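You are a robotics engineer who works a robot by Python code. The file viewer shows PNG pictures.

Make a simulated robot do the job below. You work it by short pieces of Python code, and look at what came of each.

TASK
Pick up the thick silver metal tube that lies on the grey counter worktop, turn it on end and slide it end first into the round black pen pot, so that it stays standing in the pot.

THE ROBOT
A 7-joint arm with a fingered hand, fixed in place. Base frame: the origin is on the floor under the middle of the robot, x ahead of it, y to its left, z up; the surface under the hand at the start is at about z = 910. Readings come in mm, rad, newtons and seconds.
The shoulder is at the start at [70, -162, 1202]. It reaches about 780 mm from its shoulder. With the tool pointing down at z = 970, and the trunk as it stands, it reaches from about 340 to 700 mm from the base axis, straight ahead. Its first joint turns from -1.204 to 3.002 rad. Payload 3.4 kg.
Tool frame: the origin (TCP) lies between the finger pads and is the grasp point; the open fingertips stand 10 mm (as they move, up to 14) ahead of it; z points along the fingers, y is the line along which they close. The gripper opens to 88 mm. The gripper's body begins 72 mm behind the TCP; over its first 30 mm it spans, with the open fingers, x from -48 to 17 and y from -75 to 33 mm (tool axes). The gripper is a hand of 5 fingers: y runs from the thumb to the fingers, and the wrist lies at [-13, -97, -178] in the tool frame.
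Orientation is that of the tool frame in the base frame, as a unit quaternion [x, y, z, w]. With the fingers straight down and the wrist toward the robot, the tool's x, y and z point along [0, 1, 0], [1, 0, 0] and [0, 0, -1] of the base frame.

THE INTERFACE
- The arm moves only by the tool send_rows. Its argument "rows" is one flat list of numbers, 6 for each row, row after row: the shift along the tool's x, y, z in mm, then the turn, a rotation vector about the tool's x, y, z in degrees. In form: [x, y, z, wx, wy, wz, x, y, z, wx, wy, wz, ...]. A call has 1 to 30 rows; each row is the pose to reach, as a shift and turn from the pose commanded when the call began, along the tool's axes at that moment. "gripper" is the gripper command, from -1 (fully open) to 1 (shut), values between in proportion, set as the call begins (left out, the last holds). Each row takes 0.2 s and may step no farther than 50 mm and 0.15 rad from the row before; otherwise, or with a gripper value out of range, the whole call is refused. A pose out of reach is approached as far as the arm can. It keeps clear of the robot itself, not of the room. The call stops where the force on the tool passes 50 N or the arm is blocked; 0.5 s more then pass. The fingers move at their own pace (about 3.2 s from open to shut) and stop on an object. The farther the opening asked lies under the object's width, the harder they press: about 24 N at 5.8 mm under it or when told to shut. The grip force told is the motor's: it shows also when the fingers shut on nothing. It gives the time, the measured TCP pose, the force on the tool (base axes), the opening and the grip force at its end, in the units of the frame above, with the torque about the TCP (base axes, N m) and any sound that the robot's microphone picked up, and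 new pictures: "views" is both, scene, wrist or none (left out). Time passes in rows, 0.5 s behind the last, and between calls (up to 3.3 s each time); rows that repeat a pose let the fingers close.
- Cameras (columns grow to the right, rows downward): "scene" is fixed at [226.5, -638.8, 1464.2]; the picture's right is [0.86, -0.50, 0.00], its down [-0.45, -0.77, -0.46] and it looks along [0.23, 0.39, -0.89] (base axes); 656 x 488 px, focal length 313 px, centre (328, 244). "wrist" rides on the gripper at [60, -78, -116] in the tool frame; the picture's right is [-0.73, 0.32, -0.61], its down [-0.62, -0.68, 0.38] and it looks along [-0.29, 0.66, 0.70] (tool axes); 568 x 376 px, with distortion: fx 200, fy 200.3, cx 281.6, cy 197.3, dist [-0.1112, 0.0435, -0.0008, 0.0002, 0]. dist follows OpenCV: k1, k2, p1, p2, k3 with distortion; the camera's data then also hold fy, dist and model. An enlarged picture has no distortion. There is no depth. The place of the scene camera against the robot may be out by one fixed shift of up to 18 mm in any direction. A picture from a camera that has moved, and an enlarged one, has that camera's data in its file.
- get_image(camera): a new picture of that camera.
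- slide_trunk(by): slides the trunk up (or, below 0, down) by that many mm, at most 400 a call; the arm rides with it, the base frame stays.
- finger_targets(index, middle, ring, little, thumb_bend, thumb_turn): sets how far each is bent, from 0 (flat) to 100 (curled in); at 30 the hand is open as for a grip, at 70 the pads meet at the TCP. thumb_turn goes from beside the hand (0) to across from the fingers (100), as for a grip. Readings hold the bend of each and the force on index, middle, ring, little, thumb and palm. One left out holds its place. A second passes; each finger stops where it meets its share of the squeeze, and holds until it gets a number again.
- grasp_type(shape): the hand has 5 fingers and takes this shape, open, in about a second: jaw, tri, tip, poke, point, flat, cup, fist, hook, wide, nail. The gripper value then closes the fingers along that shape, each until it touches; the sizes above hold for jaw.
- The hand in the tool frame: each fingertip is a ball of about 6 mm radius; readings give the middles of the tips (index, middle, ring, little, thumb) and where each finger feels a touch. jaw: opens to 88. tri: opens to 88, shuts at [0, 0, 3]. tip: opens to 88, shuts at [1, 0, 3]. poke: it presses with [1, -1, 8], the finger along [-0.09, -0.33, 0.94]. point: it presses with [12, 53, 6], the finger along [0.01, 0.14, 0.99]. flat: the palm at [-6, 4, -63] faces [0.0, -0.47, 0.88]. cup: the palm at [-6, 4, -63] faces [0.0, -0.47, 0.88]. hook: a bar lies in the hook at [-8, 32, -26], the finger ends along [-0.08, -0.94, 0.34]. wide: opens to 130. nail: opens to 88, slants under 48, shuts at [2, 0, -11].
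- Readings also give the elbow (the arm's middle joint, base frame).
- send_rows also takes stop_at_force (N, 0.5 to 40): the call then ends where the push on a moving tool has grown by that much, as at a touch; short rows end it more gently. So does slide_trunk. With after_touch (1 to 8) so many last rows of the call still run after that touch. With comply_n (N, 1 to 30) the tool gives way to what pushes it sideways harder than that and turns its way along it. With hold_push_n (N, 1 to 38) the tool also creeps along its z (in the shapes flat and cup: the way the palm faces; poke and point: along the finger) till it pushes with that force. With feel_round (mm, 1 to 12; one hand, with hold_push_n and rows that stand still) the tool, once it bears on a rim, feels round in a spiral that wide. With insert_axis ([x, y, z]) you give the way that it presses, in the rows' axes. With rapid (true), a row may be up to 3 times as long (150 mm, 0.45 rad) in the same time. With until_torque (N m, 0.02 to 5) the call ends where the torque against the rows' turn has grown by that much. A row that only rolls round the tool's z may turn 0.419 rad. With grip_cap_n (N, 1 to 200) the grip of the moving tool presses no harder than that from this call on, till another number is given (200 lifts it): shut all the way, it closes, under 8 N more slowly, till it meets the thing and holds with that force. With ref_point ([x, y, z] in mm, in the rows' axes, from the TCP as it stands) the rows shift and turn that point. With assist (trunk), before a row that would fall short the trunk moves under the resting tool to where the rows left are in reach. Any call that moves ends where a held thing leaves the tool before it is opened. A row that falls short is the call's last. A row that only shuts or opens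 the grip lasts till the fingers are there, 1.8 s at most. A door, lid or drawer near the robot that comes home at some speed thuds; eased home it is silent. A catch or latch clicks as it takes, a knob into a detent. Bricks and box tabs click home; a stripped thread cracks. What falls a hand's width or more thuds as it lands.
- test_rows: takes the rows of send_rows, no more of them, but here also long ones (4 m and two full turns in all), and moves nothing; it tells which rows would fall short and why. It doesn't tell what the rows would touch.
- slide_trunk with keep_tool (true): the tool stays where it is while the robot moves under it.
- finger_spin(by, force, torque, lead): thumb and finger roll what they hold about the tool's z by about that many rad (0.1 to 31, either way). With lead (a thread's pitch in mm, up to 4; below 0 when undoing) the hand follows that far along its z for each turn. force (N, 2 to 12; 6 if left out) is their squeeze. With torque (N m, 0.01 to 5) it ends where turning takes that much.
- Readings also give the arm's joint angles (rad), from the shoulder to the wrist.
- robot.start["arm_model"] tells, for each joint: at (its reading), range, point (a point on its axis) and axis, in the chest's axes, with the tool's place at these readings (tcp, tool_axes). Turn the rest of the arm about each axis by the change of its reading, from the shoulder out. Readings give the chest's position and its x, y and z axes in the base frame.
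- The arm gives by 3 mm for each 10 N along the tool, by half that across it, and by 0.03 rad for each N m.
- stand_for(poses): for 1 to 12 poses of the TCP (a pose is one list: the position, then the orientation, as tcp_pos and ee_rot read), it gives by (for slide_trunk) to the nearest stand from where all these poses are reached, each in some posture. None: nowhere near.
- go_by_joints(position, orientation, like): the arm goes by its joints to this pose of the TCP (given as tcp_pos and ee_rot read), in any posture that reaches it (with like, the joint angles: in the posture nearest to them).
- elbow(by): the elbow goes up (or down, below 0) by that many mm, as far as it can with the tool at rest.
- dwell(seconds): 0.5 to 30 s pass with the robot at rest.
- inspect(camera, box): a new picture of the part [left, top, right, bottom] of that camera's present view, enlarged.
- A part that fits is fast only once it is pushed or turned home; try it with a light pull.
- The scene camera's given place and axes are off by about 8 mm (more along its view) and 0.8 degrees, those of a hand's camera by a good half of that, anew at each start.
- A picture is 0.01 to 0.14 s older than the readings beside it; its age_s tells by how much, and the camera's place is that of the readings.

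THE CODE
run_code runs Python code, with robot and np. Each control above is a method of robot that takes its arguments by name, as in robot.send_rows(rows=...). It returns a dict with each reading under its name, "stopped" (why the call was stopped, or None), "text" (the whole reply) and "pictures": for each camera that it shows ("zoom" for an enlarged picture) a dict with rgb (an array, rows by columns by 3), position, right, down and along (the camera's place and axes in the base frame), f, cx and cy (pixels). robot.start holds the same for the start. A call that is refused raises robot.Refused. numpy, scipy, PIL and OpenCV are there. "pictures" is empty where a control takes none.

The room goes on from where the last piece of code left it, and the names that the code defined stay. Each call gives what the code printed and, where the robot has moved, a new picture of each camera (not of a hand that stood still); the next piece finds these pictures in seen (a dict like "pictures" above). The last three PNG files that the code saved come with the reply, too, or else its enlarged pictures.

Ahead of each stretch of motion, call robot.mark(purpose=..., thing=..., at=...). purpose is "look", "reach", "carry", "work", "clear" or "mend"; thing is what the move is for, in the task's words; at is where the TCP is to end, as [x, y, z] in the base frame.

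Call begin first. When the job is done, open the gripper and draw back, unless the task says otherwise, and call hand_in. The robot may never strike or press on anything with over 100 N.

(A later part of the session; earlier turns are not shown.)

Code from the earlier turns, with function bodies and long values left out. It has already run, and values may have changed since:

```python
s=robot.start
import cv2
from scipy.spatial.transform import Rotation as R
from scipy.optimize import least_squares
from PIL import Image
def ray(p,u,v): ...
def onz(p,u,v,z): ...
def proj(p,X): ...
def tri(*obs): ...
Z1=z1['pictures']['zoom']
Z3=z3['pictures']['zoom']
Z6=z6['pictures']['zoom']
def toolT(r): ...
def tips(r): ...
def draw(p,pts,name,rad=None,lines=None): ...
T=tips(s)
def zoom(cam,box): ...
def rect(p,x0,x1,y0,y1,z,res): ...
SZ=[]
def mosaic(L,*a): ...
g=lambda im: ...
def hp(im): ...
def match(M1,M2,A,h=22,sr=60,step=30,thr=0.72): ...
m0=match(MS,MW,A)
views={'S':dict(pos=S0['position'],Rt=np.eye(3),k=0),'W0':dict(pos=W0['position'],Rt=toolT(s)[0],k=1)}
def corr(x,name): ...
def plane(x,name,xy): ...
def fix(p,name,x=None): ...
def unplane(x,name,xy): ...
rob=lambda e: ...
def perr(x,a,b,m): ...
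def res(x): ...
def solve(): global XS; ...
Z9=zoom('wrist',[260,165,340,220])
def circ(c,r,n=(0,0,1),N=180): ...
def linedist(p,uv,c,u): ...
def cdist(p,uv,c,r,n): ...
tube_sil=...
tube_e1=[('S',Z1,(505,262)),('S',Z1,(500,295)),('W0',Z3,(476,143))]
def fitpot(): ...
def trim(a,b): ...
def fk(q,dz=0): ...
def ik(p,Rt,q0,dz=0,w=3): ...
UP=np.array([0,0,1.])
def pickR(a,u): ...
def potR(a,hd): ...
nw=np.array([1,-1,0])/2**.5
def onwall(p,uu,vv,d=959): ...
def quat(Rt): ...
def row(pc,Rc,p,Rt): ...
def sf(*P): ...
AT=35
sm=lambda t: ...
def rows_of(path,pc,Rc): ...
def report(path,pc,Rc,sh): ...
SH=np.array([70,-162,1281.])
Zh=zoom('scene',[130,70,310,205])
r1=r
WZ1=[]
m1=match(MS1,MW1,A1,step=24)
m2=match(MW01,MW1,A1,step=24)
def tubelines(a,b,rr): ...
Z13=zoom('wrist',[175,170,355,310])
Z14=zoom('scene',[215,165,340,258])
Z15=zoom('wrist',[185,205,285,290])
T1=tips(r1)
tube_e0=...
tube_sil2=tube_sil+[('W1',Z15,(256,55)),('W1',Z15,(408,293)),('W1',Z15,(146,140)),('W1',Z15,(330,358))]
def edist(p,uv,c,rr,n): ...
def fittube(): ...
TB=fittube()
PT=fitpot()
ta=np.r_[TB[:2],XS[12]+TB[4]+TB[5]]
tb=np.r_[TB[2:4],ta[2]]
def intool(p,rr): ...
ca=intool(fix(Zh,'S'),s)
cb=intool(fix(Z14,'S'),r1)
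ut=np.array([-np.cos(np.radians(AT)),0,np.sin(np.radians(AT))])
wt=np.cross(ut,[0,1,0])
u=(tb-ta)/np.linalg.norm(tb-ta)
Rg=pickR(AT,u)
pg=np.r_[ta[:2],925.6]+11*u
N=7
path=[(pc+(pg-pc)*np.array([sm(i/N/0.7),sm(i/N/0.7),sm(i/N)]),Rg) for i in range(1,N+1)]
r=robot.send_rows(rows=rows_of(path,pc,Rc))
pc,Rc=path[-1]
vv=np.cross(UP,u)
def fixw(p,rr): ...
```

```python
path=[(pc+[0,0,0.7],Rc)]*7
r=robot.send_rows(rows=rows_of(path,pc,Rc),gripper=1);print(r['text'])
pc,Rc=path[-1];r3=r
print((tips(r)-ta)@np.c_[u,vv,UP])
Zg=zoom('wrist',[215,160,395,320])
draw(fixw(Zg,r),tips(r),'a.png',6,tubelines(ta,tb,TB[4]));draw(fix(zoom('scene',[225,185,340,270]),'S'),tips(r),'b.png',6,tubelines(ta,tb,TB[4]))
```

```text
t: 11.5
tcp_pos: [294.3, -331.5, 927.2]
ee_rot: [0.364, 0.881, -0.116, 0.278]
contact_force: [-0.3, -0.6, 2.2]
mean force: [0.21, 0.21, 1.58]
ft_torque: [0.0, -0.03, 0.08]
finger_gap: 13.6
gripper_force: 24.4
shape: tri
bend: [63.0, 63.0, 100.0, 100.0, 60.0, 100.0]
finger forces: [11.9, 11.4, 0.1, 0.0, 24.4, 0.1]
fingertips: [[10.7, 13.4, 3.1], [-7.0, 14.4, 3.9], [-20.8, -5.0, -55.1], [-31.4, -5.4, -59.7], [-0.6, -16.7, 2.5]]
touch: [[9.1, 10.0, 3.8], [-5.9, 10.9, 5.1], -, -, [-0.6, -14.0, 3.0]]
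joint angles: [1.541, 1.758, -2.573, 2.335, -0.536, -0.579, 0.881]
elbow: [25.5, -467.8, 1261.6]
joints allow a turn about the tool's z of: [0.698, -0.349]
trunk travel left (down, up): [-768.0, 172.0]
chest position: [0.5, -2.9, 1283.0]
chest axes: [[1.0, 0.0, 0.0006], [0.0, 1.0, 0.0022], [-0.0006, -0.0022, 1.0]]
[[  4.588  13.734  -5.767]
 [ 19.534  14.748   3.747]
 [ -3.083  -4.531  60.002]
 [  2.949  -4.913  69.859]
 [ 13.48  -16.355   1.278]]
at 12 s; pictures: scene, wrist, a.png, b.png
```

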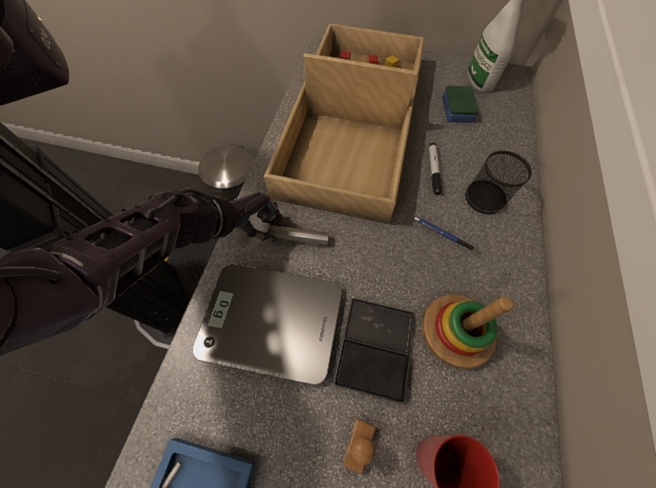

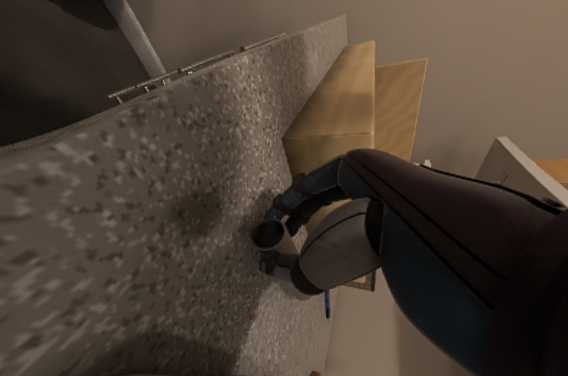

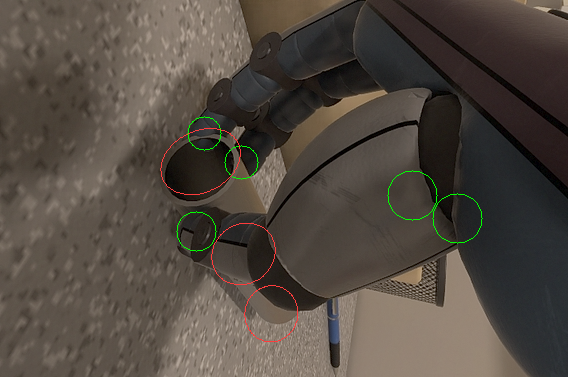

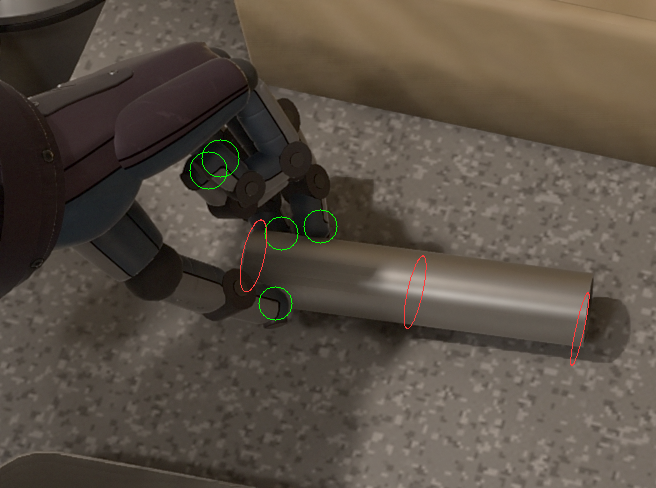

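```python
ut=Rc.T@(u*np.cos(np.radians(5.5))+vv*np.sin(np.radians(5.5)));at=Rc.T@(ta-3*vv-np.array(r['tcp_pos']));print(ut,at)
def upright(ut,hd):
    R0=potR(AT,hd);d=R0@ut;ax=np.cross(d,-UP);return R.from_rotvec(ax/np.linalg.norm(ax)*np.arcsin(np.linalg.norm(ax))).as_matrix()@R0
def bez(P,t):
    P=np.array(P,float)
    while len(P)>1:P=P[:-1]*(1-t)+P[1:]*t
    return P[0]
def slerp(Ra,Rb,k): return Ra@R.from_rotvec(R.from_matrix(Ra.T@Rb).as_rotvec()*k).as_matrix()
LT=115
for hd in(0,6,12,18):
    Rp=upright(ut,hd)
    pp=np.array([PT[0]-4,PT[1]+1,PT[2]+25])-Rp@(at+LT*ut)
    pl=pc+[0,0,55]+u*22+vv*0;Rl=slerp(Rc,Rp,0.08)
    lift=[(bez([pc,pc+[0,0,35],pl],sm(i/6)),slerp(Rc,Rl,sm(i/6)**2)) for i in range(1,7)]
    N=24
    carry=[(bez([pl,pl+[50,-55,100],pp+[-170,0,10],pp],sm(i/N)),slerp(Rl,Rp,sm(i/N))) for i in range(1,N+1)]
    print(hd,pp,np.degrees(R.from_matrix(Rc.T@Rp).magnitude()),robot.test_rows(rows=rows_of(lift[1::2]+carry+[(pp-[0,0,60],Rp),(pp-[0,0,123],Rp)],pc,Rc))['text'])
    if hd==6:
        report(lift+carry,pc,Rc,SH)
        for p,Rt in lift+carry:
            b=p+Rt@(at+LT*ut);print(b,round(b@vv),round(p@vv),round(p@u))
```

```text
[-0.815  0.096  0.571] [11.158 -3.349 -4.217]
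0 [ 704.439 -481.02  1136.565] 152.41199764720315 every row is in reach
fingertips at the last pose, as now bent (base frame): [[713.0, -493.0, 1019.0], [703.0, -493.0, 1005.0], [648.0, -476.0, 1028.0], [639.0, -475.0, 1022.0], [706.0, -462.0, 1013.0]]
6 [ 704.688 -481.316 1136.565] 148.32084767772383 every row is in reach
fingertips at the last pose, as now bent (base frame): [[715.0, -492.0, 1019.0], [705.0, -493.0, 1005.0], [648.0, -482.0, 1028.0], [639.0, -482.0, 1022.0], [705.0, -463.0, 1013.0]]
[ 293.743 -331.438  931.403] step 5.1 0.001 wrist [ 160. -336. 1085.] 277 cam [ 157. -305.  992.]
[ 294.705 -332.397  943.44 ] step 12.1 0.013 wrist [ 161. -337. 1096.] 270 cam [ 158. -305. 1004.]
[ 297.553 -335.236  957.55 ] step 14.7 0.038 wrist [ 162. -340. 1109.] 264 cam [ 161. -306. 1018.]
[ 302.207 -339.876  969.921] step 14.0 0.062 wrist [ 165. -346. 1120.] 262 cam [ 166. -308. 1030.]
[ 307.015 -344.669  978.255] step 10.7 0.064 wrist [ 167. -351. 1126.] 263 cam [ 171. -309. 1038.]
[ 309.238 -346.885  981.3  ] step 4.4 0.03 wrist [ 169. -354. 1128.] 264 cam [ 174. -310. 1041.]
[ 310.007 -347.723  982.816] step 1.9 0.012 wrist [ 169. -355. 1129.] 265 cam [ 175. -310. 1042.]
[ 312.334 -350.159  987.162] step 5.5 0.035 wrist [ 170. -357. 1132.] 265 cam [ 178. -311. 1046.]
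[ 316.368 -354.102  993.995] step 8.9 0.055 wrist [ 172. -361. 1137.] 266 cam [ 183. -312. 1053.]
[ 322.361 -359.467 1002.934] step 12.0 0.074 wrist [ 176. -367. 1143.] 269 cam [ 190. -314. 1062.]
[ 330.604 -366.161 1013.57 ] step 15.0 0.091 wrist [ 181. -373. 1150.] 272 cam [ 200. -316. 1073.]
[ 341.365 -374.06  1025.476] step 17.9 0.105 wrist [ 188. -380. 1159.] 277 cam [ 213. -320. 1086.]
[ 354.845 -383.002 1038.219] step 20.6 0.117 wrist [ 198. -388. 1167.] 283 cam [ 230. -323. 1101.]
[ 371.142 -392.78  1051.367] step 23.1 0.128 wrist [ 210. -395. 1175.] 292 cam [ 250. -328. 1116.]
[ 390.23  -403.14  1064.506] step 25.4 0.136 wrist [ 226. -402. 1184.] 302 cam [ 273. -334. 1132.]
[ 411.946 -413.794 1077.246] step 27.3 0.142 wrist [ 244. -408. 1192.] 315 cam [ 299. -340. 1149.]
[ 435.996 -424.428 1089.238] step 28.9 0.146 wrist [ 266. -414. 1199.] 329 cam [ 329. -348. 1165.]
[ 461.963 -434.726 1100.183] step 30.0 0.149 wrist [ 290. -418. 1206.] 346 cam [ 360. -356. 1181.]
[ 489.33  -444.381 1109.845] step 30.6 0.149 wrist [ 316. -421. 1213.] 364 cam [ 393. -364. 1196.]
[ 517.501 -453.127 1118.058] step 30.6 0.146 wrist [ 343. -423. 1218.] 383 cam [ 426. -373. 1209.]
[ 545.83  -460.75  1124.736] step 30.1 0.142 wrist [ 372. -424. 1223.] 404 cam [ 459. -381. 1221.]
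[ 573.648 -467.109 1129.872] step 29.0 0.136 wrist [ 401. -424. 1227.] 425 cam [ 492. -389. 1232.]
[ 600.286 -472.147 1133.542] step 27.4 0.128 wrist [ 429. -423. 1230.] 446 cam [ 522. -397. 1240.]
[ 625.101 -475.894 1135.895] step 25.2 0.117 wrist [ 455. -421. 1233.] 467 cam [ 550. -403. 1247.]
[ 647.484 -478.466 1137.148] step 22.6 0.105 wrist [ 480. -419. 1234.] 485 cam [ 575. -409. 1251.]
[ 666.874 -480.05  1137.565] step 19.5 0.091 wrist [ 501. -416. 1236.] 502 cam [ 597. -414. 1255.]
[ 682.754 -480.884 1137.441] step 15.9 0.074 wrist [ 518. -414. 1236.] 516 cam [ 614. -417. 1257.]
[ 694.648 -481.224 1137.069] step 11.9 0.055 wrist [ 532. -412. 1237.] 527 cam [ 627. -419. 1258.]
[ 702.105 -481.31  1136.711] step 7.5 0.035 wrist [ 540. -410. 1237.] 534 cam [ 635. -421. 1259.]
[ 704.688 -481.316 1136.565] step 2.6 0.012 wrist [ 543. -410. 1237.] 536 cam [ 637. -421. 1259.]
[ 371.991 -398.72   928.422] -20 -27 442
[ 372.375 -400.326  940.062] -21 -27 443
[ 373.488 -405.03   952.951] -23 -27 447
[ 375.227 -412.548  963.193] -27 -27 454
[ 376.932 -420.084  969.159] -31 -27 461
[ 377.693 -423.485  971.055] -33 -27 464
[ 377.86  -424.79   972.093] -34 -27 465
[ 378.437 -428.528  975.027] -36 -27 468
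[ 379.642 -434.385  979.519] -40 -27 474
[ 381.797 -441.992  985.172] -43 -27 482
[ 385.278 -450.924  991.561] -47 -26 493
[ 390.473 -460.702  998.274] -51 -24 506
[ 397.748 -470.809 1004.937] -53 -21 522
[ 407.411 -480.715 1011.238] -53 -16 540
[ 419.689 -489.905 1016.94 ] -51 -10 561
[ 434.696 -497.918 1021.892] -46 -2 584
[ 452.423 -504.378 1026.019] -38 7 608
[ 472.718 -509.024 1029.313] -27 18 634
[ 495.281 -511.725 1031.82 ] -13 31 660
[ 519.668 -512.485 1033.617] 4 44 686
[ 545.305 -511.438 1034.798] 23 59 712
[ 571.507 -508.828 1035.462] 43 74 736
[ 597.509 -504.991 1035.705] 64 89 758
[ 622.502 -500.321 1035.62 ] 85 104 779
[ 645.661 -495.252 1035.298] 105 118 796
[ 666.182 -490.228 1034.831] 123 131 811
[ 683.298 -485.688 1034.314] 138 141 823
[ 696.296 -482.039 1033.845] 150 150 832
[ 704.522 -479.643 1033.514] 158 155 837
[ 707.385 -478.794 1033.392] 160 157 839
12 [ 704.966 -481.584 1136.565] 144.27788934358827 every row is in reach
fingertips at the last pose, as now bent (base frame): [[716.0, -492.0, 1019.0], [707.0, -493.0, 1005.0], [649.0, -488.0, 1028.0], [640.0, -490.0, 1022.0], [703.0, -463.0, 1013.0]]
18 [ 705.271 -481.821 1136.565] 140.29084818584636 every row is in reach
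fingertips at the last pose, as now bent (base frame): [[718.0, -491.0, 1019.0], [708.0, -493.0, 1005.0], [650.0, -494.0, 1028.0], [642.0, -497.0, 1022.0], [702.0, -464.0, 1013.0]]
at 12 s; pictures: scene, wrist
```

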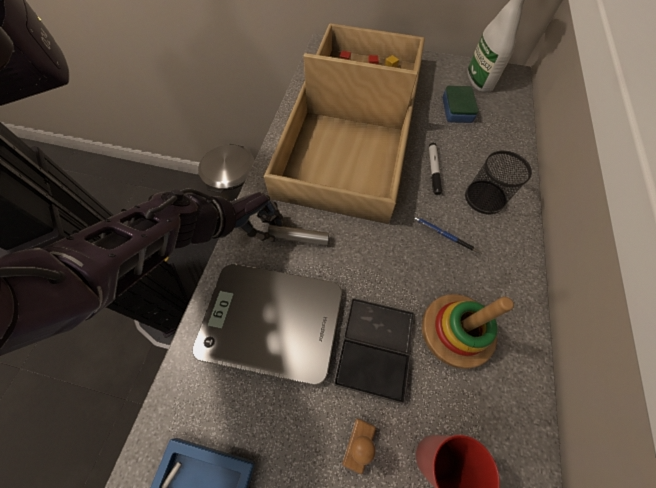

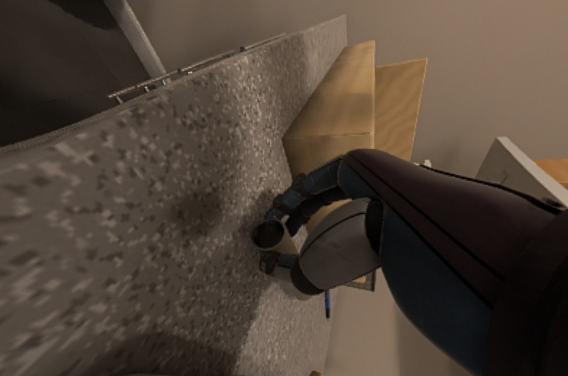

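```python
HD=12;Rp=upright(ut,HD)
pl=pc+[0,0,55]+u*22;Rl=slerp(Rc,Rp,0.08)
lift=[(bez([pc,pc+[0,0,35],pl],sm(i/6)),slerp(Rc,Rl,sm(i/6)**2)) for i in range(1,7)]
robot.mark(purpose='carry',thing='thick silver metal tube',at=[705.,-481.,1016.])
r=robot.send_rows(rows=rows_of(lift,pc,Rc));print(r['text'])
pc,Rc=lift[-1];r4=r
def held(rr):
    Rt,p=toolT(rr);return p+Rt@at,p+Rt@(at+LT*ut)
Za=zoom('wrist',[235,190,345,310]);Zb=zoom('scene',[235,185,360,280])
draw(fixw(Za,r),tips(r),'a.png',6,tubelines(*held(r),TB[4]));draw(fix(Zb,'S'),tips(r),'b.png',6,tubelines(*held(r),TB[4]))
```

```text
t: 13.2
tcp_pos: [310.6, -345.8, 980.6]
ee_rot: [0.442, 0.856, -0.065, 0.26]
contact_force: [0.7, 0.5, -0.2]
ft_torque: [0.0, 0.01, -0.01]
finger_gap: 14.6
gripper_force: 23.4
shape: tri
bend: [62.0, 64.0, 100.0, 100.0, 59.0, 100.0]
finger forces: [12.6, 12.6, 0.1, 0.0, 23.9, 0.0]
fingertips: [[4.0, 14.0, 5.1], [-7.0, 13.1, 3.4], [-21.7, -2.8, -55.5], [-31.2, -4.2, -59.2], [0.1, -16.9, 0.5]]
touch: [[4.0, 11.0, 3.0], [-4.8, 9.5, 4.8], -, -, [1.6, -13.3, 3.5]]
joint angles: [1.33, 1.894, -2.162, 2.398, -0.286, -0.459, 0.878]
elbow: [-7.1, -462.5, 1284.7]
joints allow a turn about the tool's z of: [0.698, -1.571]
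trunk travel left (down, up): [-768.0, 172.0]
chest position: [0.7, -3.1, 1283.5]
chest axes: [[1.0, 0.0, 0.0005], [0.0, 1.0, 0.0024], [-0.0005, -0.0024, 1.0]]
at 13 s; pictures: scene, wrist, a.png, b.png
```

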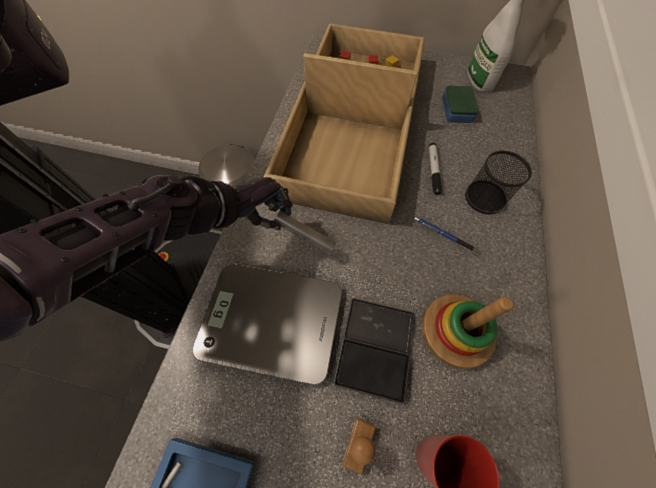

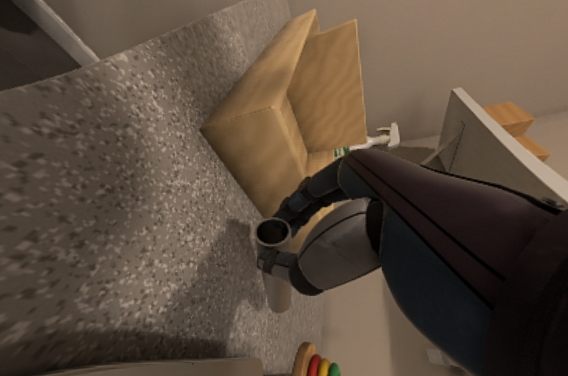

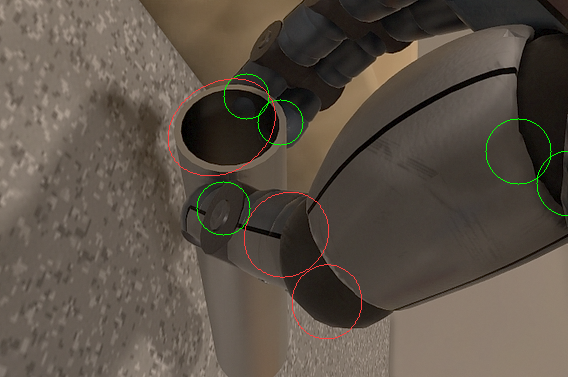

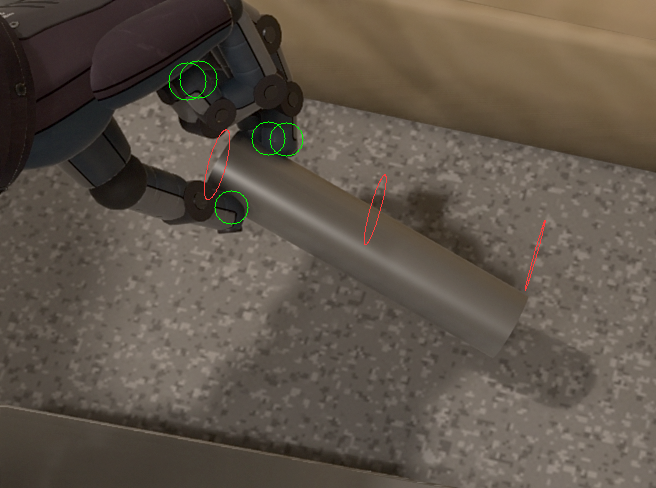

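```python
Za2=zoom('wrist',[215,205,345,325]);draw(fixw(Za2,r),None,'c.png')
def fitheld(rr,sil,e0,e1,x0=None):
    Rt,p=toolT(rr)
    def un(y):
        d=np.array([y[3],y[4],np.sqrt(1-y[3]**2-y[4]**2)]);return y[:3],d
    def f(y):
        a_,d=un(y);a=p+Rt@a_;uu=Rt@d;b=a+y[5]*uu
        return [linedist(c,uv,a,uu)-12.5 for c,uv in sil]+[edist(c,np.array(uv),a,12.5,uu) for c,uv in e0]+[edist(c,np.array(uv),b,12.5,uu) for c,uv in e1]+[(y[5]-115.5)*0.5]
    o=least_squares(f,np.r_[at,ut[:2],115.5] if x0 is None else x0);print(o.x,o.fun);return un(o.x)
ca=fixw(Za,r);cb=fix(Zb,'S')
at,ut=fitheld(r,[(ca,(175,138)),(ca,(217,350)),(ca,(287,140)),(ca,(287,350)),(cb,(300,166)),(cb,(526,294)),(cb,(260,224)),(cb,(492,358))],
 [(ca,(231,83)),(ca,(174,128)),(ca,(287,125)),(ca,(228,172)),(cb,(209,188)),(cb,(233,133))],[(cb,(514,330)),(cb,(524,305))],x0=[9,0,-6,-0.7,-0.1,115.5])
print(at,ut,np.degrees(np.arctan2(ut[2],-ut[0])),np.degrees(np.arcsin(ut[1])),held(r))
print((np.array(r['fingertips'])-at)@ut)
draw(ca,tips(r),'a.png',6,tubelines(*held(r),TB[4]));draw(cb,tips(r),'b.png',6,tubelines(*held(r),TB[4]))
```

```text
[  9.147  -2.376  -4.95   -0.684  -0.088 116.162] [ 0.059 -0.317  0.12  -0.252 -0.294  0.177 -0.288  0.336  0.313  0.138
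  0.13   0.112 -0.354 -0.354  0.546 -0.388  0.331]
[ 9.147 -2.376 -4.95 ] [-0.684 -0.088  0.725] 46.6709682271014 -5.046201587591659 (array([ 302.467, -338.926,  979.96 ]), array([ 364.038, -430.259,  946.91 ]))
[  9.36   15.726 -15.507 -11.571  11.41 ]
at 13 s; pictures: c.png, a.png, b.png
```

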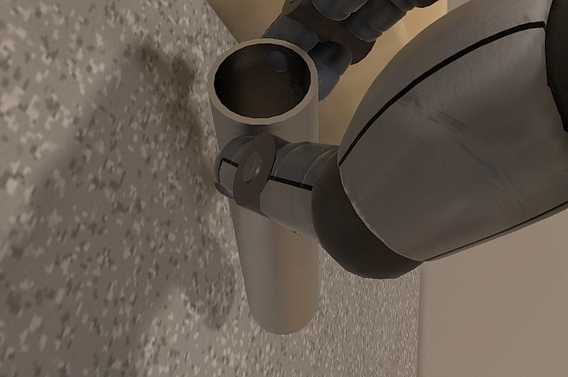

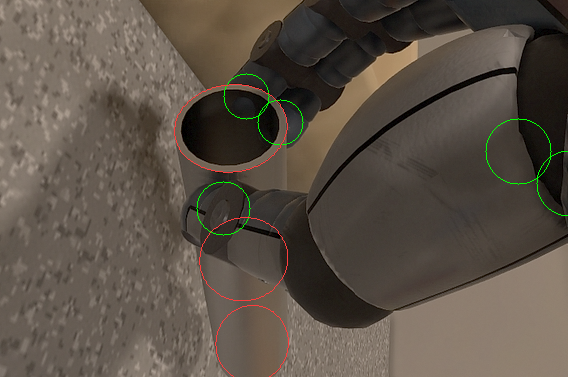

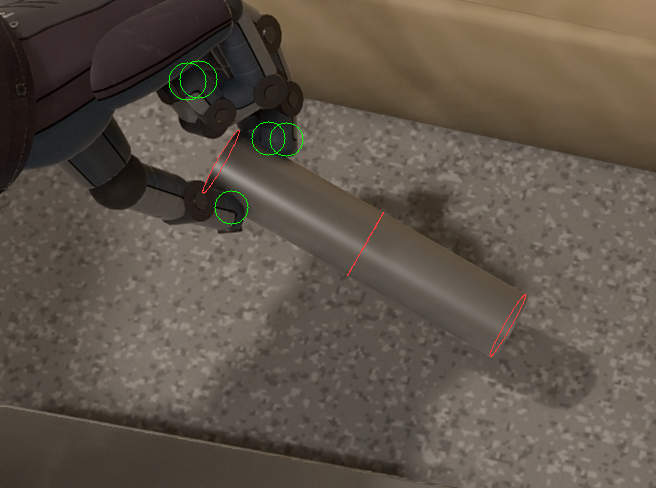

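```python
LT=116
def plan(hd,utt,off=(-5,2),N=25):
    Rp=upright(utt,hd)
    pp=np.array([PT[0]+off[0],PT[1]+off[1],PT[2]+25])-Rp@(at+LT*utt)
    return pp,Rp,[(bez([pc,pc+[45,-50,110],pp+[-170,0,10],pp],sm(i/N)),slerp(Rc,Rp,sm(i/N))) for i in range(1,N+1)]
for hd in(0,5,10,15,20):
    pp,Rp,carry=plan(hd,ut);w=pp+Rp@[-13,-97,-178]
    print(hd,pp,w,np.linalg.norm(w-SH),np.linalg.norm(w-[0,0,121]-SH),'cam',pp+Rp@[60,-78,-116],np.degrees(R.from_matrix(Rc.T@Rp).magnitude()),robot.test_rows(rows=rows_of(carry+[(pp-[0,0,40],Rp),(pp-[0,0,80],Rp),(pp-[0,0,123],Rp)],pc,Rc))['text'])
```

```text
0 [ 703.157 -481.059 1139.762] [ 570.599 -375.02  1251.324] 544.8461118646447 564.5174236814735 cam [ 666.407 -392.645 1257.967] 130.74684967865534 every row is in reach
fingertips at the last pose, as now bent (base frame): [[710.0, -494.0, 1018.0], [701.0, -493.0, 1011.0], [651.0, -475.0, 1042.0], [641.0, -474.0, 1038.0], [706.0, -463.0, 1014.0]]
5 [ 703.454 -481.328 1139.762] [ 562.158 -387.246 1251.324] 542.0662872662348 561.8349364506869 cam [ 659.138 -396.454 1257.967] 126.9858054856773 every row is in reach
fingertips at the last pose, as now bent (base frame): [[711.0, -493.0, 1018.0], [702.0, -494.0, 1011.0], [651.0, -480.0, 1042.0], [641.0, -480.0, 1038.0], [705.0, -463.0, 1014.0]]
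10 [ 703.773 -481.57  1139.762] [ 554.815 -400.161 1251.324] 540.9683330693551 560.7756890324187 cam [ 652.228 -400.881 1257.967] 123.27279845833733 every row is in reach
fingertips at the last pose, as now bent (base frame): [[712.0, -493.0, 1018.0], [704.0, -494.0, 1011.0], [651.0, -485.0, 1042.0], [641.0, -486.0, 1038.0], [703.0, -463.0, 1014.0]]
15 [ 704.112 -481.783 1139.762] [ 548.626 -413.666 1251.324] 541.5708340866023 561.3569313362091 cam [ 645.731 -405.894 1257.967] 119.61357077958549 every row is in reach
fingertips at the last pose, as now bent (base frame): [[714.0, -492.0, 1018.0], [705.0, -494.0, 1011.0], [652.0, -489.0, 1042.0], [642.0, -491.0, 1038.0], [702.0, -463.0, 1014.0]]
20 [ 704.468 -481.966 1139.762] [ 543.637 -427.66  1251.324] 543.8635755109099 563.5691836797487 cam [ 639.695 -411.454 1257.967] 116.01441745318321 every row is in reach
fingertips at the last pose, as now bent (base frame): [[715.0, -492.0, 1018.0], [707.0, -494.0, 1011.0], [654.0, -494.0, 1042.0], [644.0, -497.0, 1038.0], [701.0, -464.0, 1014.0]]
at 13 s; pictures: scene, wrist
```

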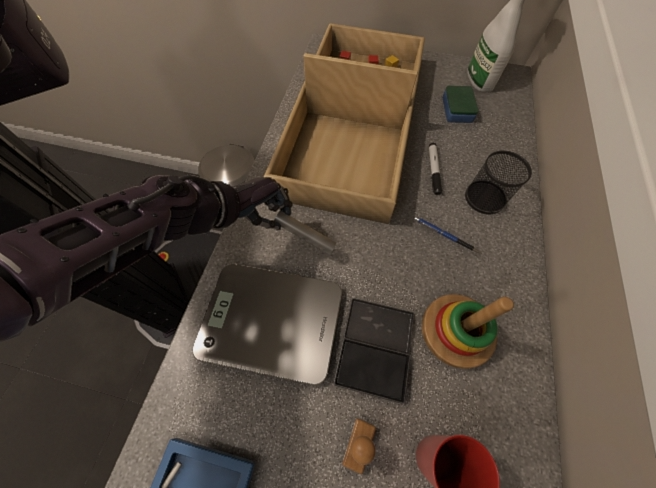

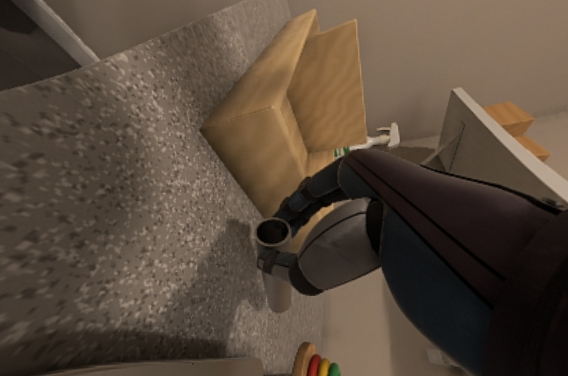

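```python
HD=11;pp,Rp,carry=plan(HD,ut,N=24)
tw=np.array([1,1,0])/2**.5
Zs=fixw(zoom('wrist',[400,70,568,240]),r)
L=[np.array([n*nw+t*tw+z*UP for t in np.linspace(0,560,30)]) for n,z in[(959,1336),(760,1336),(720,1336)]]
draw(Zs,None,'a.png',lines=L)
draw(fix(Z6,'W0'),None,'b.png',lines=L)
q=pc,Rc
for p,Rt in carry:
    b=p+Rt@(at+LT*ut);print(p.round(),b.round(),'v',round(b@tw),'n',round(b@nw),'g_tool',(Rt.T@-UP).round(2),round(R.from_matrix(q[1].T@Rt).magnitude(),3));q=p,Rt
```

```text
[ 310. -348.  983.] [ 363. -433.  948.] v -49 n 563 g_tool [ 0.49 -0.13  0.86] 0.011
[ 312. -350.  988.] [ 363. -436.  951.] v -51 n 565 g_tool [ 0.48 -0.15  0.86] 0.031
[ 316. -354.  995.] [ 364. -440.  957.] v -53 n 569 g_tool [ 0.46 -0.17  0.87] 0.05
[ 321. -359. 1005.] [ 366. -446.  963.] v -56 n 574 g_tool [ 0.43 -0.21  0.88] 0.067
[ 329. -365. 1016.] [ 370. -452.  971.] v -58 n 581 g_tool [ 0.4  -0.25  0.89] 0.081
[ 340. -372. 1029.] [ 375. -460.  979.] v -60 n 590 g_tool [ 0.35 -0.29  0.89] 0.094
[ 353. -381. 1042.] [ 383. -467.  988.] v -60 n 601 g_tool [ 0.29 -0.33  0.9 ] 0.106
[ 369. -391. 1056.] [ 393. -475.  996.] v -58 n 614 g_tool [ 0.22 -0.37  0.9 ] 0.115
[ 388. -401. 1070.] [ 406. -482. 1003.] v -54 n 628 g_tool [ 0.15 -0.4   0.9 ] 0.122
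[ 409. -412. 1083.] [ 423. -489. 1010.] v -47 n 644 g_tool [ 0.06 -0.42  0.9 ] 0.128
[ 434. -422. 1095.] [ 442. -494. 1016.] v -37 n 662 g_tool [-0.02 -0.44  0.9 ] 0.132
[ 460. -433. 1106.] [ 464. -498. 1022.] v -25 n 680 g_tool [-0.11 -0.44  0.89] 0.133
[ 487. -443. 1115.] [ 488. -501. 1026.] v -10 n 699 g_tool [-0.2  -0.43  0.88] 0.133
[ 516. -452. 1123.] [ 514. -502. 1029.] v 8 n 718 g_tool [-0.29 -0.41  0.86] 0.132
[ 544. -460. 1129.] [ 541. -502. 1032.] v 27 n 737 g_tool [-0.37 -0.39  0.85] 0.128
[ 572. -467. 1134.] [ 568. -501. 1033.] v 47 n 756 g_tool [-0.44 -0.35  0.83] 0.122
[ 599. -472. 1137.] [ 595. -498. 1034.] v 68 n 773 g_tool [-0.5  -0.31  0.81] 0.115
[ 624. -476. 1139.] [ 620. -495. 1035.] v 89 n 789 g_tool [-0.56 -0.26  0.79] 0.106
[ 646. -479. 1141.] [ 644. -491. 1035.] v 108 n 803 g_tool [-0.6  -0.22  0.77] 0.094
[ 666. -480. 1141.] [ 665. -487. 1035.] v 126 n 815 g_tool [-0.63 -0.18  0.76] 0.081
[ 682. -481. 1141.] [ 682. -483. 1034.] v 140 n 824 g_tool [-0.65 -0.14  0.74] 0.067
[ 694. -482. 1140.] [ 695. -480. 1034.] v 152 n 831 g_tool [-0.67 -0.11  0.73] 0.05
[ 701. -482. 1140.] [ 704. -479. 1034.] v 159 n 836 g_tool [-0.68 -0.09  0.73] 0.031
[ 704. -482. 1140.] [ 706. -478. 1033.] v 162 n 837 g_tool [-0.68 -0.09  0.72] 0.011
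at 13 s; pictures: a.png, b.png
```

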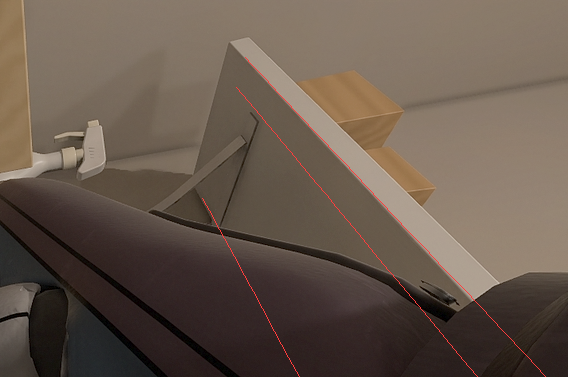

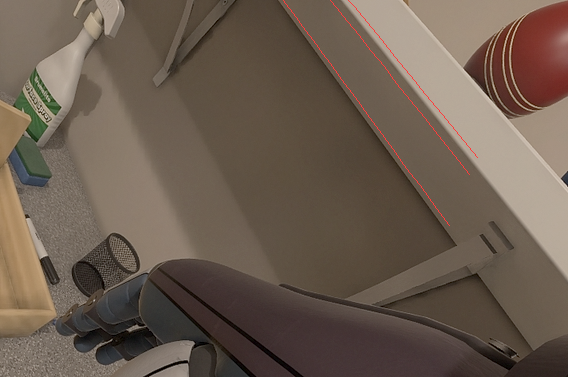

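```python
d=Rc@ut;ax=np.cross(d,-UP);pitch=ax/np.linalg.norm(ax)*np.arccos(-d[2])
Rv=R.from_rotvec(pitch).as_matrix()@Rc;yw=R.from_matrix(Rp@Rv.T).as_rotvec();print(np.degrees(pitch),np.degrees(yw))
N=25
carry=[(bez([pc,pc+[50,-50,130],pp+[-170,0,10],pp],sm(i/N)),R.from_rotvec(yw*sm(i/N)).as_matrix()@R.from_rotvec(pitch*sm(i/N)).as_matrix()@Rc) for i in range(1,N+1)]
q=pc,Rc
for p,Rt in carry:
    b=p+Rt@(at+LT*ut);w=p+Rt@[-13,-97,-178];print(p.round(),b.round(),'v',round(b@tw),'n',round(b@nw),'g_tool',(Rt.T@-UP).round(2),round(R.from_matrix(q[1].T@Rt).magnitude(),3),w.round(),round(np.linalg.norm(w-SH)));q=p,Rt
print(robot.test_rows(rows=rows_of(carry+[(pp-[0,0,40],Rp),(pp-[0,0,80],Rp),(pp-[0,0,123],Rp)],pc,Rc))['text'])
```

```text
[60.54  40.669 -0.   ] [  -0.      -0.    -106.583]
[ 310. -348.  983.] [ 363. -433.  948.] v -50 n 563 g_tool [ 0.49 -0.12  0.86] 0.011 [ 171. -355. 1131.] 264
[ 312. -350.  988.] [ 362. -436.  951.] v -52 n 564 g_tool [ 0.48 -0.12  0.87] 0.03 [ 174. -355. 1137.] 263
[ 316. -353.  996.] [ 362. -440.  957.] v -55 n 567 g_tool [ 0.45 -0.12  0.88] 0.049 [ 180. -357. 1147.] 261
[ 321. -358. 1007.] [ 362. -446.  964.] v -59 n 571 g_tool [ 0.42 -0.13  0.9 ] 0.065 [ 188. -359. 1160.] 260
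[ 329. -363. 1019.] [ 363. -452.  971.] v -63 n 577 g_tool [ 0.38 -0.13  0.92] 0.08 [ 198. -363. 1175.] 261
[ 338. -370. 1032.] [ 365. -459.  980.] v -67 n 583 g_tool [ 0.33 -0.13  0.94] 0.093 [ 211. -368. 1190.] 265
[ 351. -379. 1046.] [ 369. -466.  988.] v -69 n 590 g_tool [ 0.27 -0.13  0.95] 0.104 [ 226. -374. 1207.] 273
[ 365. -388. 1060.] [ 375. -473.  997.] v -69 n 599 g_tool [ 0.21 -0.13  0.97] 0.114 [ 243. -381. 1222.] 286
[ 383. -397. 1074.] [ 383. -478. 1004.] v -67 n 609 g_tool [ 0.14 -0.13  0.98] 0.121 [ 262. -390. 1237.] 302
[ 403. -407. 1086.] [ 395. -483. 1012.] v -62 n 621 g_tool [ 0.07 -0.13  0.99] 0.127 [ 283. -399. 1250.] 320
[ 425. -418. 1098.] [ 410. -486. 1018.] v -54 n 634 g_tool [-0.   -0.13  0.99] 0.132 [ 305. -409. 1262.] 341
[ 449. -428. 1108.] [ 428. -488. 1023.] v -42 n 648 g_tool [-0.08 -0.13  0.99] 0.134 [ 327. -418. 1271.] 363
[ 474. -438. 1117.] [ 450. -489. 1027.] v -28 n 664 g_tool [-0.15 -0.13  0.98] 0.135 [ 350. -425. 1277.] 384
[ 501. -447. 1125.] [ 474. -489. 1031.] v -11 n 682 g_tool [-0.23 -0.13  0.97] 0.134 [ 373. -431. 1281.] 405
[ 528. -455. 1130.] [ 501. -489. 1033.] v 9 n 700 g_tool [-0.3  -0.12  0.95] 0.132 [ 396. -435. 1283.] 425
[ 555. -463. 1135.] [ 530. -488. 1035.] v 30 n 719 g_tool [-0.37 -0.12  0.92] 0.127 [ 418. -437. 1283.] 444
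[ 582. -468. 1138.] [ 559. -486. 1035.] v 51 n 739 g_tool [-0.43 -0.11  0.9 ] 0.121 [ 441. -436. 1281.] 461
[ 607. -473. 1140.] [ 587. -484. 1036.] v 73 n 758 g_tool [-0.49 -0.11  0.87] 0.114 [ 462. -433. 1277.] 477
[ 630. -477. 1141.] [ 615. -483. 1036.] v 93 n 776 g_tool [-0.54 -0.1   0.84] 0.104 [ 483. -429. 1273.] 492
[ 651. -479. 1141.] [ 640. -481. 1035.] v 112 n 793 g_tool [-0.58 -0.1   0.81] 0.093 [ 502. -423. 1268.] 505
[ 669. -480. 1141.] [ 662. -480. 1035.] v 129 n 808 g_tool [-0.62 -0.1   0.78] 0.08 [ 519. -417. 1263.] 517
[ 684. -481. 1141.] [ 681. -479. 1034.] v 143 n 820 g_tool [-0.65 -0.09  0.76] 0.065 [ 533. -412. 1258.] 527
[ 695. -482. 1140.] [ 695. -478. 1034.] v 153 n 830 g_tool [-0.67 -0.09  0.74] 0.049 [ 544. -407. 1255.] 534
[ 701. -482. 1140.] [ 703. -478. 1034.] v 159 n 835 g_tool [-0.68 -0.09  0.73] 0.03 [ 551. -404. 1252.] 539
[ 704. -482. 1140.] [ 706. -478. 1033.] v 162 n 837 g_tool [-0.68 -0.09  0.72] 0.011 [ 553. -403. 1251.] 541
every row is in reach
fingertips at the last pose, as now bent (base frame): [[713.0, -493.0, 1018.0], [704.0, -494.0, 1011.0], [652.0, -485.0, 1042.0], [642.0, -487.0, 1038.0], [703.0, -463.0, 1014.0]]
at 13 s; pictures: scene, wrist
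```

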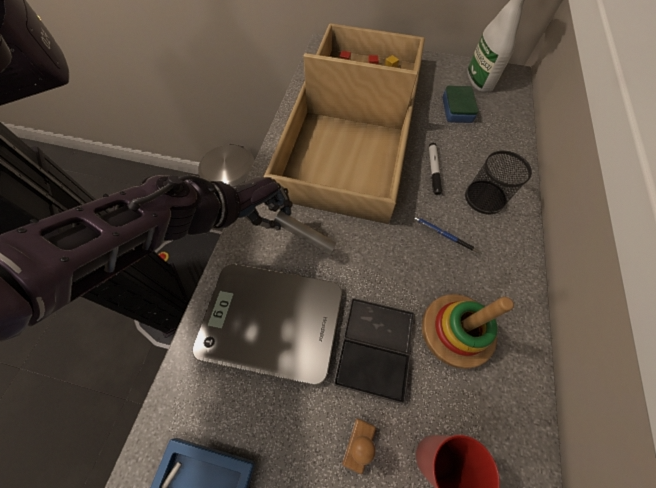

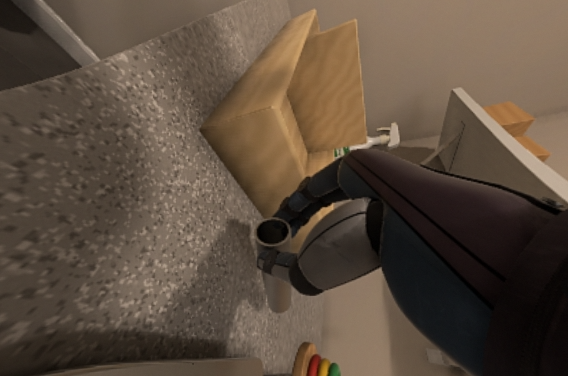

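```python
robot.mark(purpose='carry',thing='thick silver metal tube',at=[float(v) for v in pp])
r=robot.send_rows(rows=rows_of(carry,pc,Rc));print(r['text'])
pc,Rc=carry[-1];r5=r
print(held(r))
Za=zoom('wrist',[200,205,380,355]);Zb=zoom('scene',[440,70,610,220])
ca=fixw(Za,r);cb=fix(Zb,'S')
potl=[circ([*PT[:2],PT[2]],PT[3]),circ([*PT[:2],XS[12]],PT[4])]
draw(ca,tips(r),'a.png',6,tubelines(*held(r),TB[4])+potl);draw(cb,tips(r),'b.png',6,tubelines(*held(r),TB[4])+potl)
```

```text
t: 14.6
tcp_pos: [334.8, -364.8, 1025.2]
ee_rot: [0.555, 0.809, -0.05, 0.185]
contact_force: [-0.4, 0.2, -0.4]
ft_torque: [-0.02, -0.03, -0.01]
finger_gap: 0.0
gripper_force: 4.0
shape: tri
bend: [70.0, 70.0, 96.0, 97.0, 70.0, 100.0]
finger forces: [0.1, 0.1, 0.1, 0.0, 0.0, 0.1]
fingertips: [[6.9, 5.3, 4.2], [-6.5, 6.4, 3.7], [-21.5, -6.0, -47.4], [-30.4, -7.2, -51.8], [0.1, -6.1, 1.2]]
joint angles: [1.14, 1.901, -1.719, 2.412, 0.307, -0.546, 0.763]
elbow: [1.3, -463.8, 1308.1]
joints allow a turn about the tool's z of: [0.349, -0.524]
trunk travel left (down, up): [-769.0, 171.0]
chest position: [1.0, -3.0, 1283.5]
chest axes: [[1.0, 0.0, 0.0002], [0.0, 1.0, 0.0024], [-0.0002, -0.0024, 1.0]]
stopped in row 6: the held thing left the tool; the commanded pose is now the measured one
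(array([ 328.532, -356.231, 1026.242]), array([ 364.658, -453.959,  975.251]))
at 15 s; pictures: scene, wrist, a.png, b.png
```

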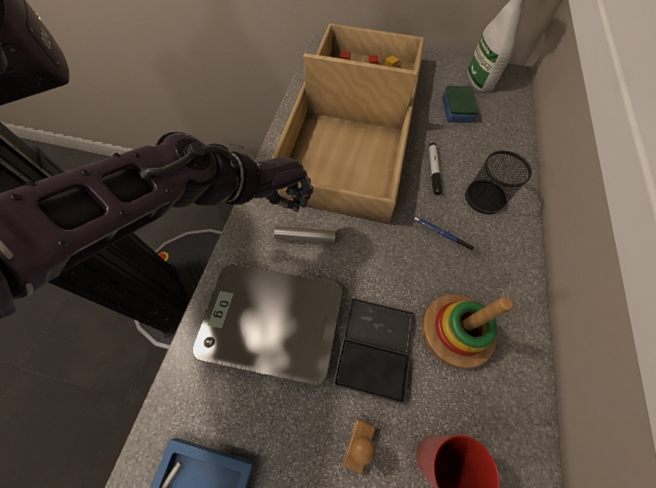

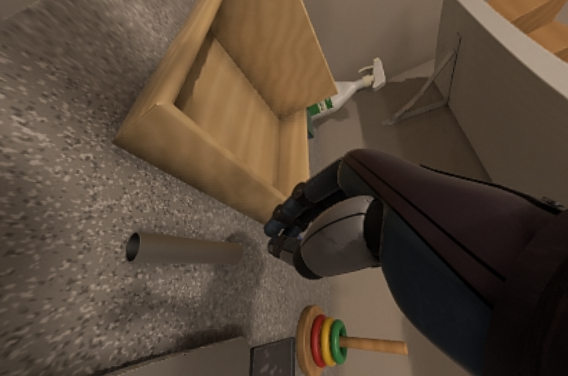

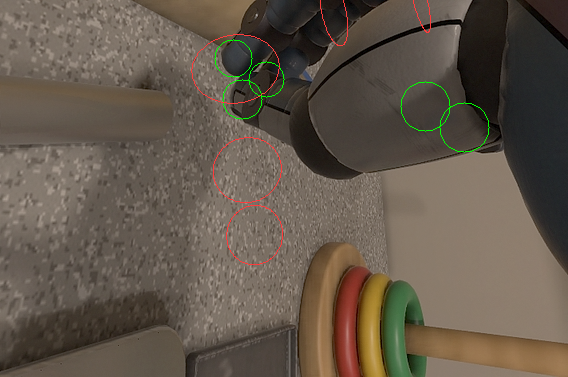

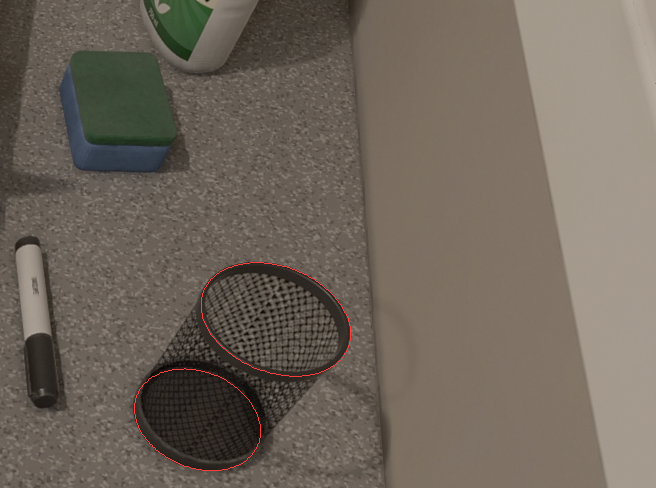

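```python
Rc,pc=toolT(r)
g1=robot.get_image(camera='scene');print(g1['text'])
Zb=zoom('scene',[255,195,365,277]);Za=zoom('wrist',[110,200,260,300]);Za2=zoom('wrist',[100,215,195,278])
Image.fromarray(g(Zb['rgb'])).save('a.png');Image.fromarray(g(Za['rgb'])).save('b.png');Image.fromarray(g1['pictures']['scene']['rgb']).save('c.png')
```

```text
taken
at 15 s; pictures: a.png, b.png, c.png
```

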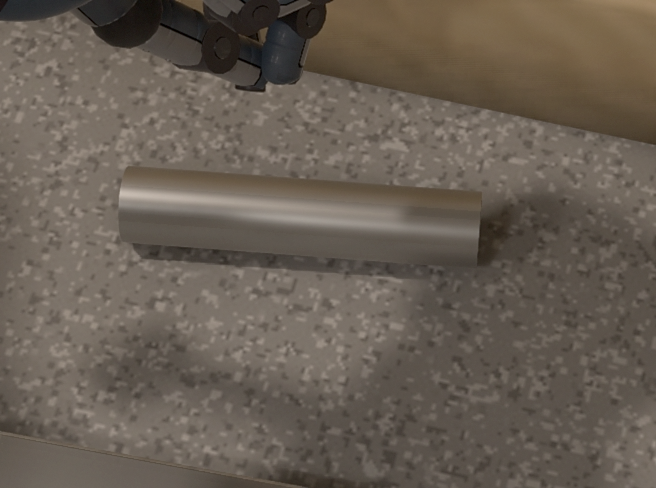

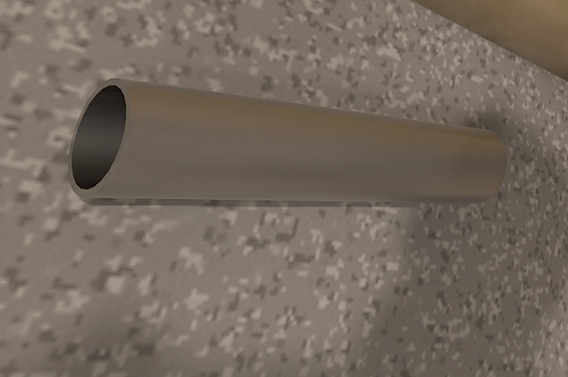

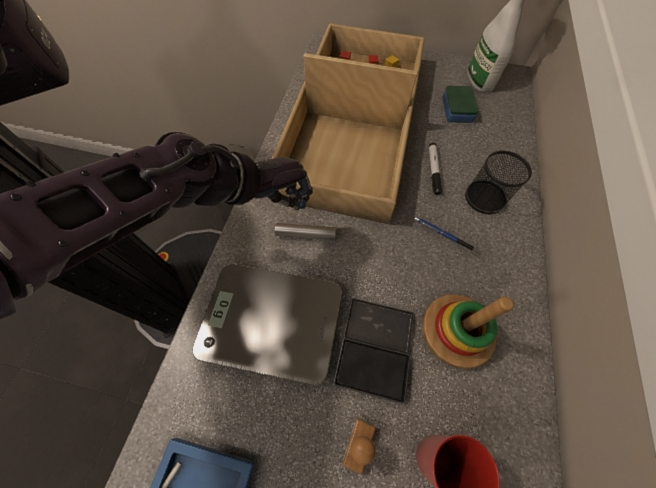

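```python
Zb2=zoom('scene',[255,195,365,277]);Za3=zoom('wrist',[110,200,260,300])
print(np.abs(cv2.GaussianBlur(Zb2['rgb'].astype(float)-Zb['rgb'],(0,0),2)).max(),np.abs(cv2.GaussianBlur(Za3['rgb'].astype(float)-Za['rgb'],(0,0),2)).max())
WZ2=[]
for x in range(0,260,80):
    for y in range(10,291,70):
        WZ2.append(zoom('wrist',[x,y,x+130,y+86]))
A2=(150,600,-620,-150,910,0.5)
m3=match(mosaic(SZ,*A2),mosaic(WZ2,*A2),A2,step=26);m4=match(mosaic(WZ1,*A2),mosaic(WZ2,*A2),A2,step=26)
views['W2']=dict(pos=Za3['position'],Rt=toolT(r5)[0],k=1)
pairs=[('S','W0',m0),('S','W1',m1),('W0','W1',m2),('S','W2',m3),('W1','W2',m4)]
solve();TB=fittube();PT=fitpot()
ca=fix(Za,'W2');cb=fix(Zb,'S')
def fitlying(sil,e0,e1,x0):
    def f(y):
        rr=y[4];a=np.array([y[0],y[1],y[5]]);b=np.array([y[2],y[3],y[5]]);uu=(b-a)/np.linalg.norm(b-a)
        return [linedist(c,uv,a,uu)-rr for c,uv in sil]+[edist(c,np.array(uv),a,rr,uu) for c,uv in e0]+[edist(c,np.array(uv),b,rr,uu) for c,uv in e1]
    o=least_squares(f,x0);y=o.x
    print('tube',y,'L',np.hypot(*(y[2:4]-y[:2])),'dir',np.degrees(np.arctan2(y[3]-y[1],y[2]-y[0])),o.fun);return np.r_[y[:2],y[5]],np.r_[y[2:4],y[5]]
ta,tb=fitlying([(cb,(130,166)),(cb,(480,191)),(cb,(125,243)),(cb,(476,266)),(ca,(117,78)),(ca,(482,128)),(ca,(90,198)),(ca,(470,202))],
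 [(cb,(119,208)),(ca,(70,160)),(ca,(128,110)),(ca,(116,163)),(ca,(84,107))],[(cb,(481,225)),(ca,(507,155))],[301,-323,395,-393,12.5,924])
print(ta@tw,tb@tw)
draw(fix(Za3,'W2'),None,'a.png',6,tubelines(ta,tb,12.5));draw(fix(Zb2,'S'),None,'b.png',6,tubelines(ta,tb,12.5))
```

```text
1.2106661536278143 8.689794706605094
scene [ 0.243  0.178 -9.165 -0.267 -0.229 -0.652] 
wrist [-3.121  6.409  3.738  0.41   0.356 -0.204] z 911.1609201176967 
sd [1.202 1.041 1.689 0.053 0.04  0.166 0.69  0.878 1.045 0.081 0.062 0.16
 0.994] 
poses [[ 0.223  0.124  0.075  0.061  0.077 -0.029]
 [-0.031  0.89   0.182 -0.017 -0.108  0.073]
 [-0.286 -1.001 -0.49   0.03   0.073  0.01 ]]
S W0 159 [0.054 0.06 ]
S W1 82 [0.028 0.032]
W0 W1 120 [0.047 0.061]
S W2 117 [0.035 0.056]
W1 W2 100 [0.037 0.05 ]
tube [ 285.884 -323.533  367.097 -404.259   12.53     0.975] L 114.50860932550599 dir -44.82762560774277 [-0.389 -0.078 -0.364 -0.209  0.229  0.515  0.032  0.08  -0.172 -0.459
 -0.055  0.168  0.118  0.824  0.221 -0.259  0.103 -0.119  0.242 -0.312
  1.025  0.27   1.381  0.293]
pot [ 710.774 -478.772 1008.627   40.881   39.922] [ 0.222 -0.507 -0.003 -0.345 -1.618  0.058  1.101  1.143  0.745 -0.797
  0.557 -0.028 -0.531  0.172  1.036 -0.087 -0.426 -0.694]
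tube [ 297.486 -329.102  392.522 -396.175   12.463  923.505] L 116.3202878629616 dir -35.21285860715186 [ 0.046 -0.193  0.254 -0.319  0.28   0.04   0.113  0.188  0.123 -0.368
 -0.337 -0.194 -0.049 -0.079  0.12 ]
-22.356108099681276 -2.5830149128898516
at 15 s; pictures: a.png, b.png
```

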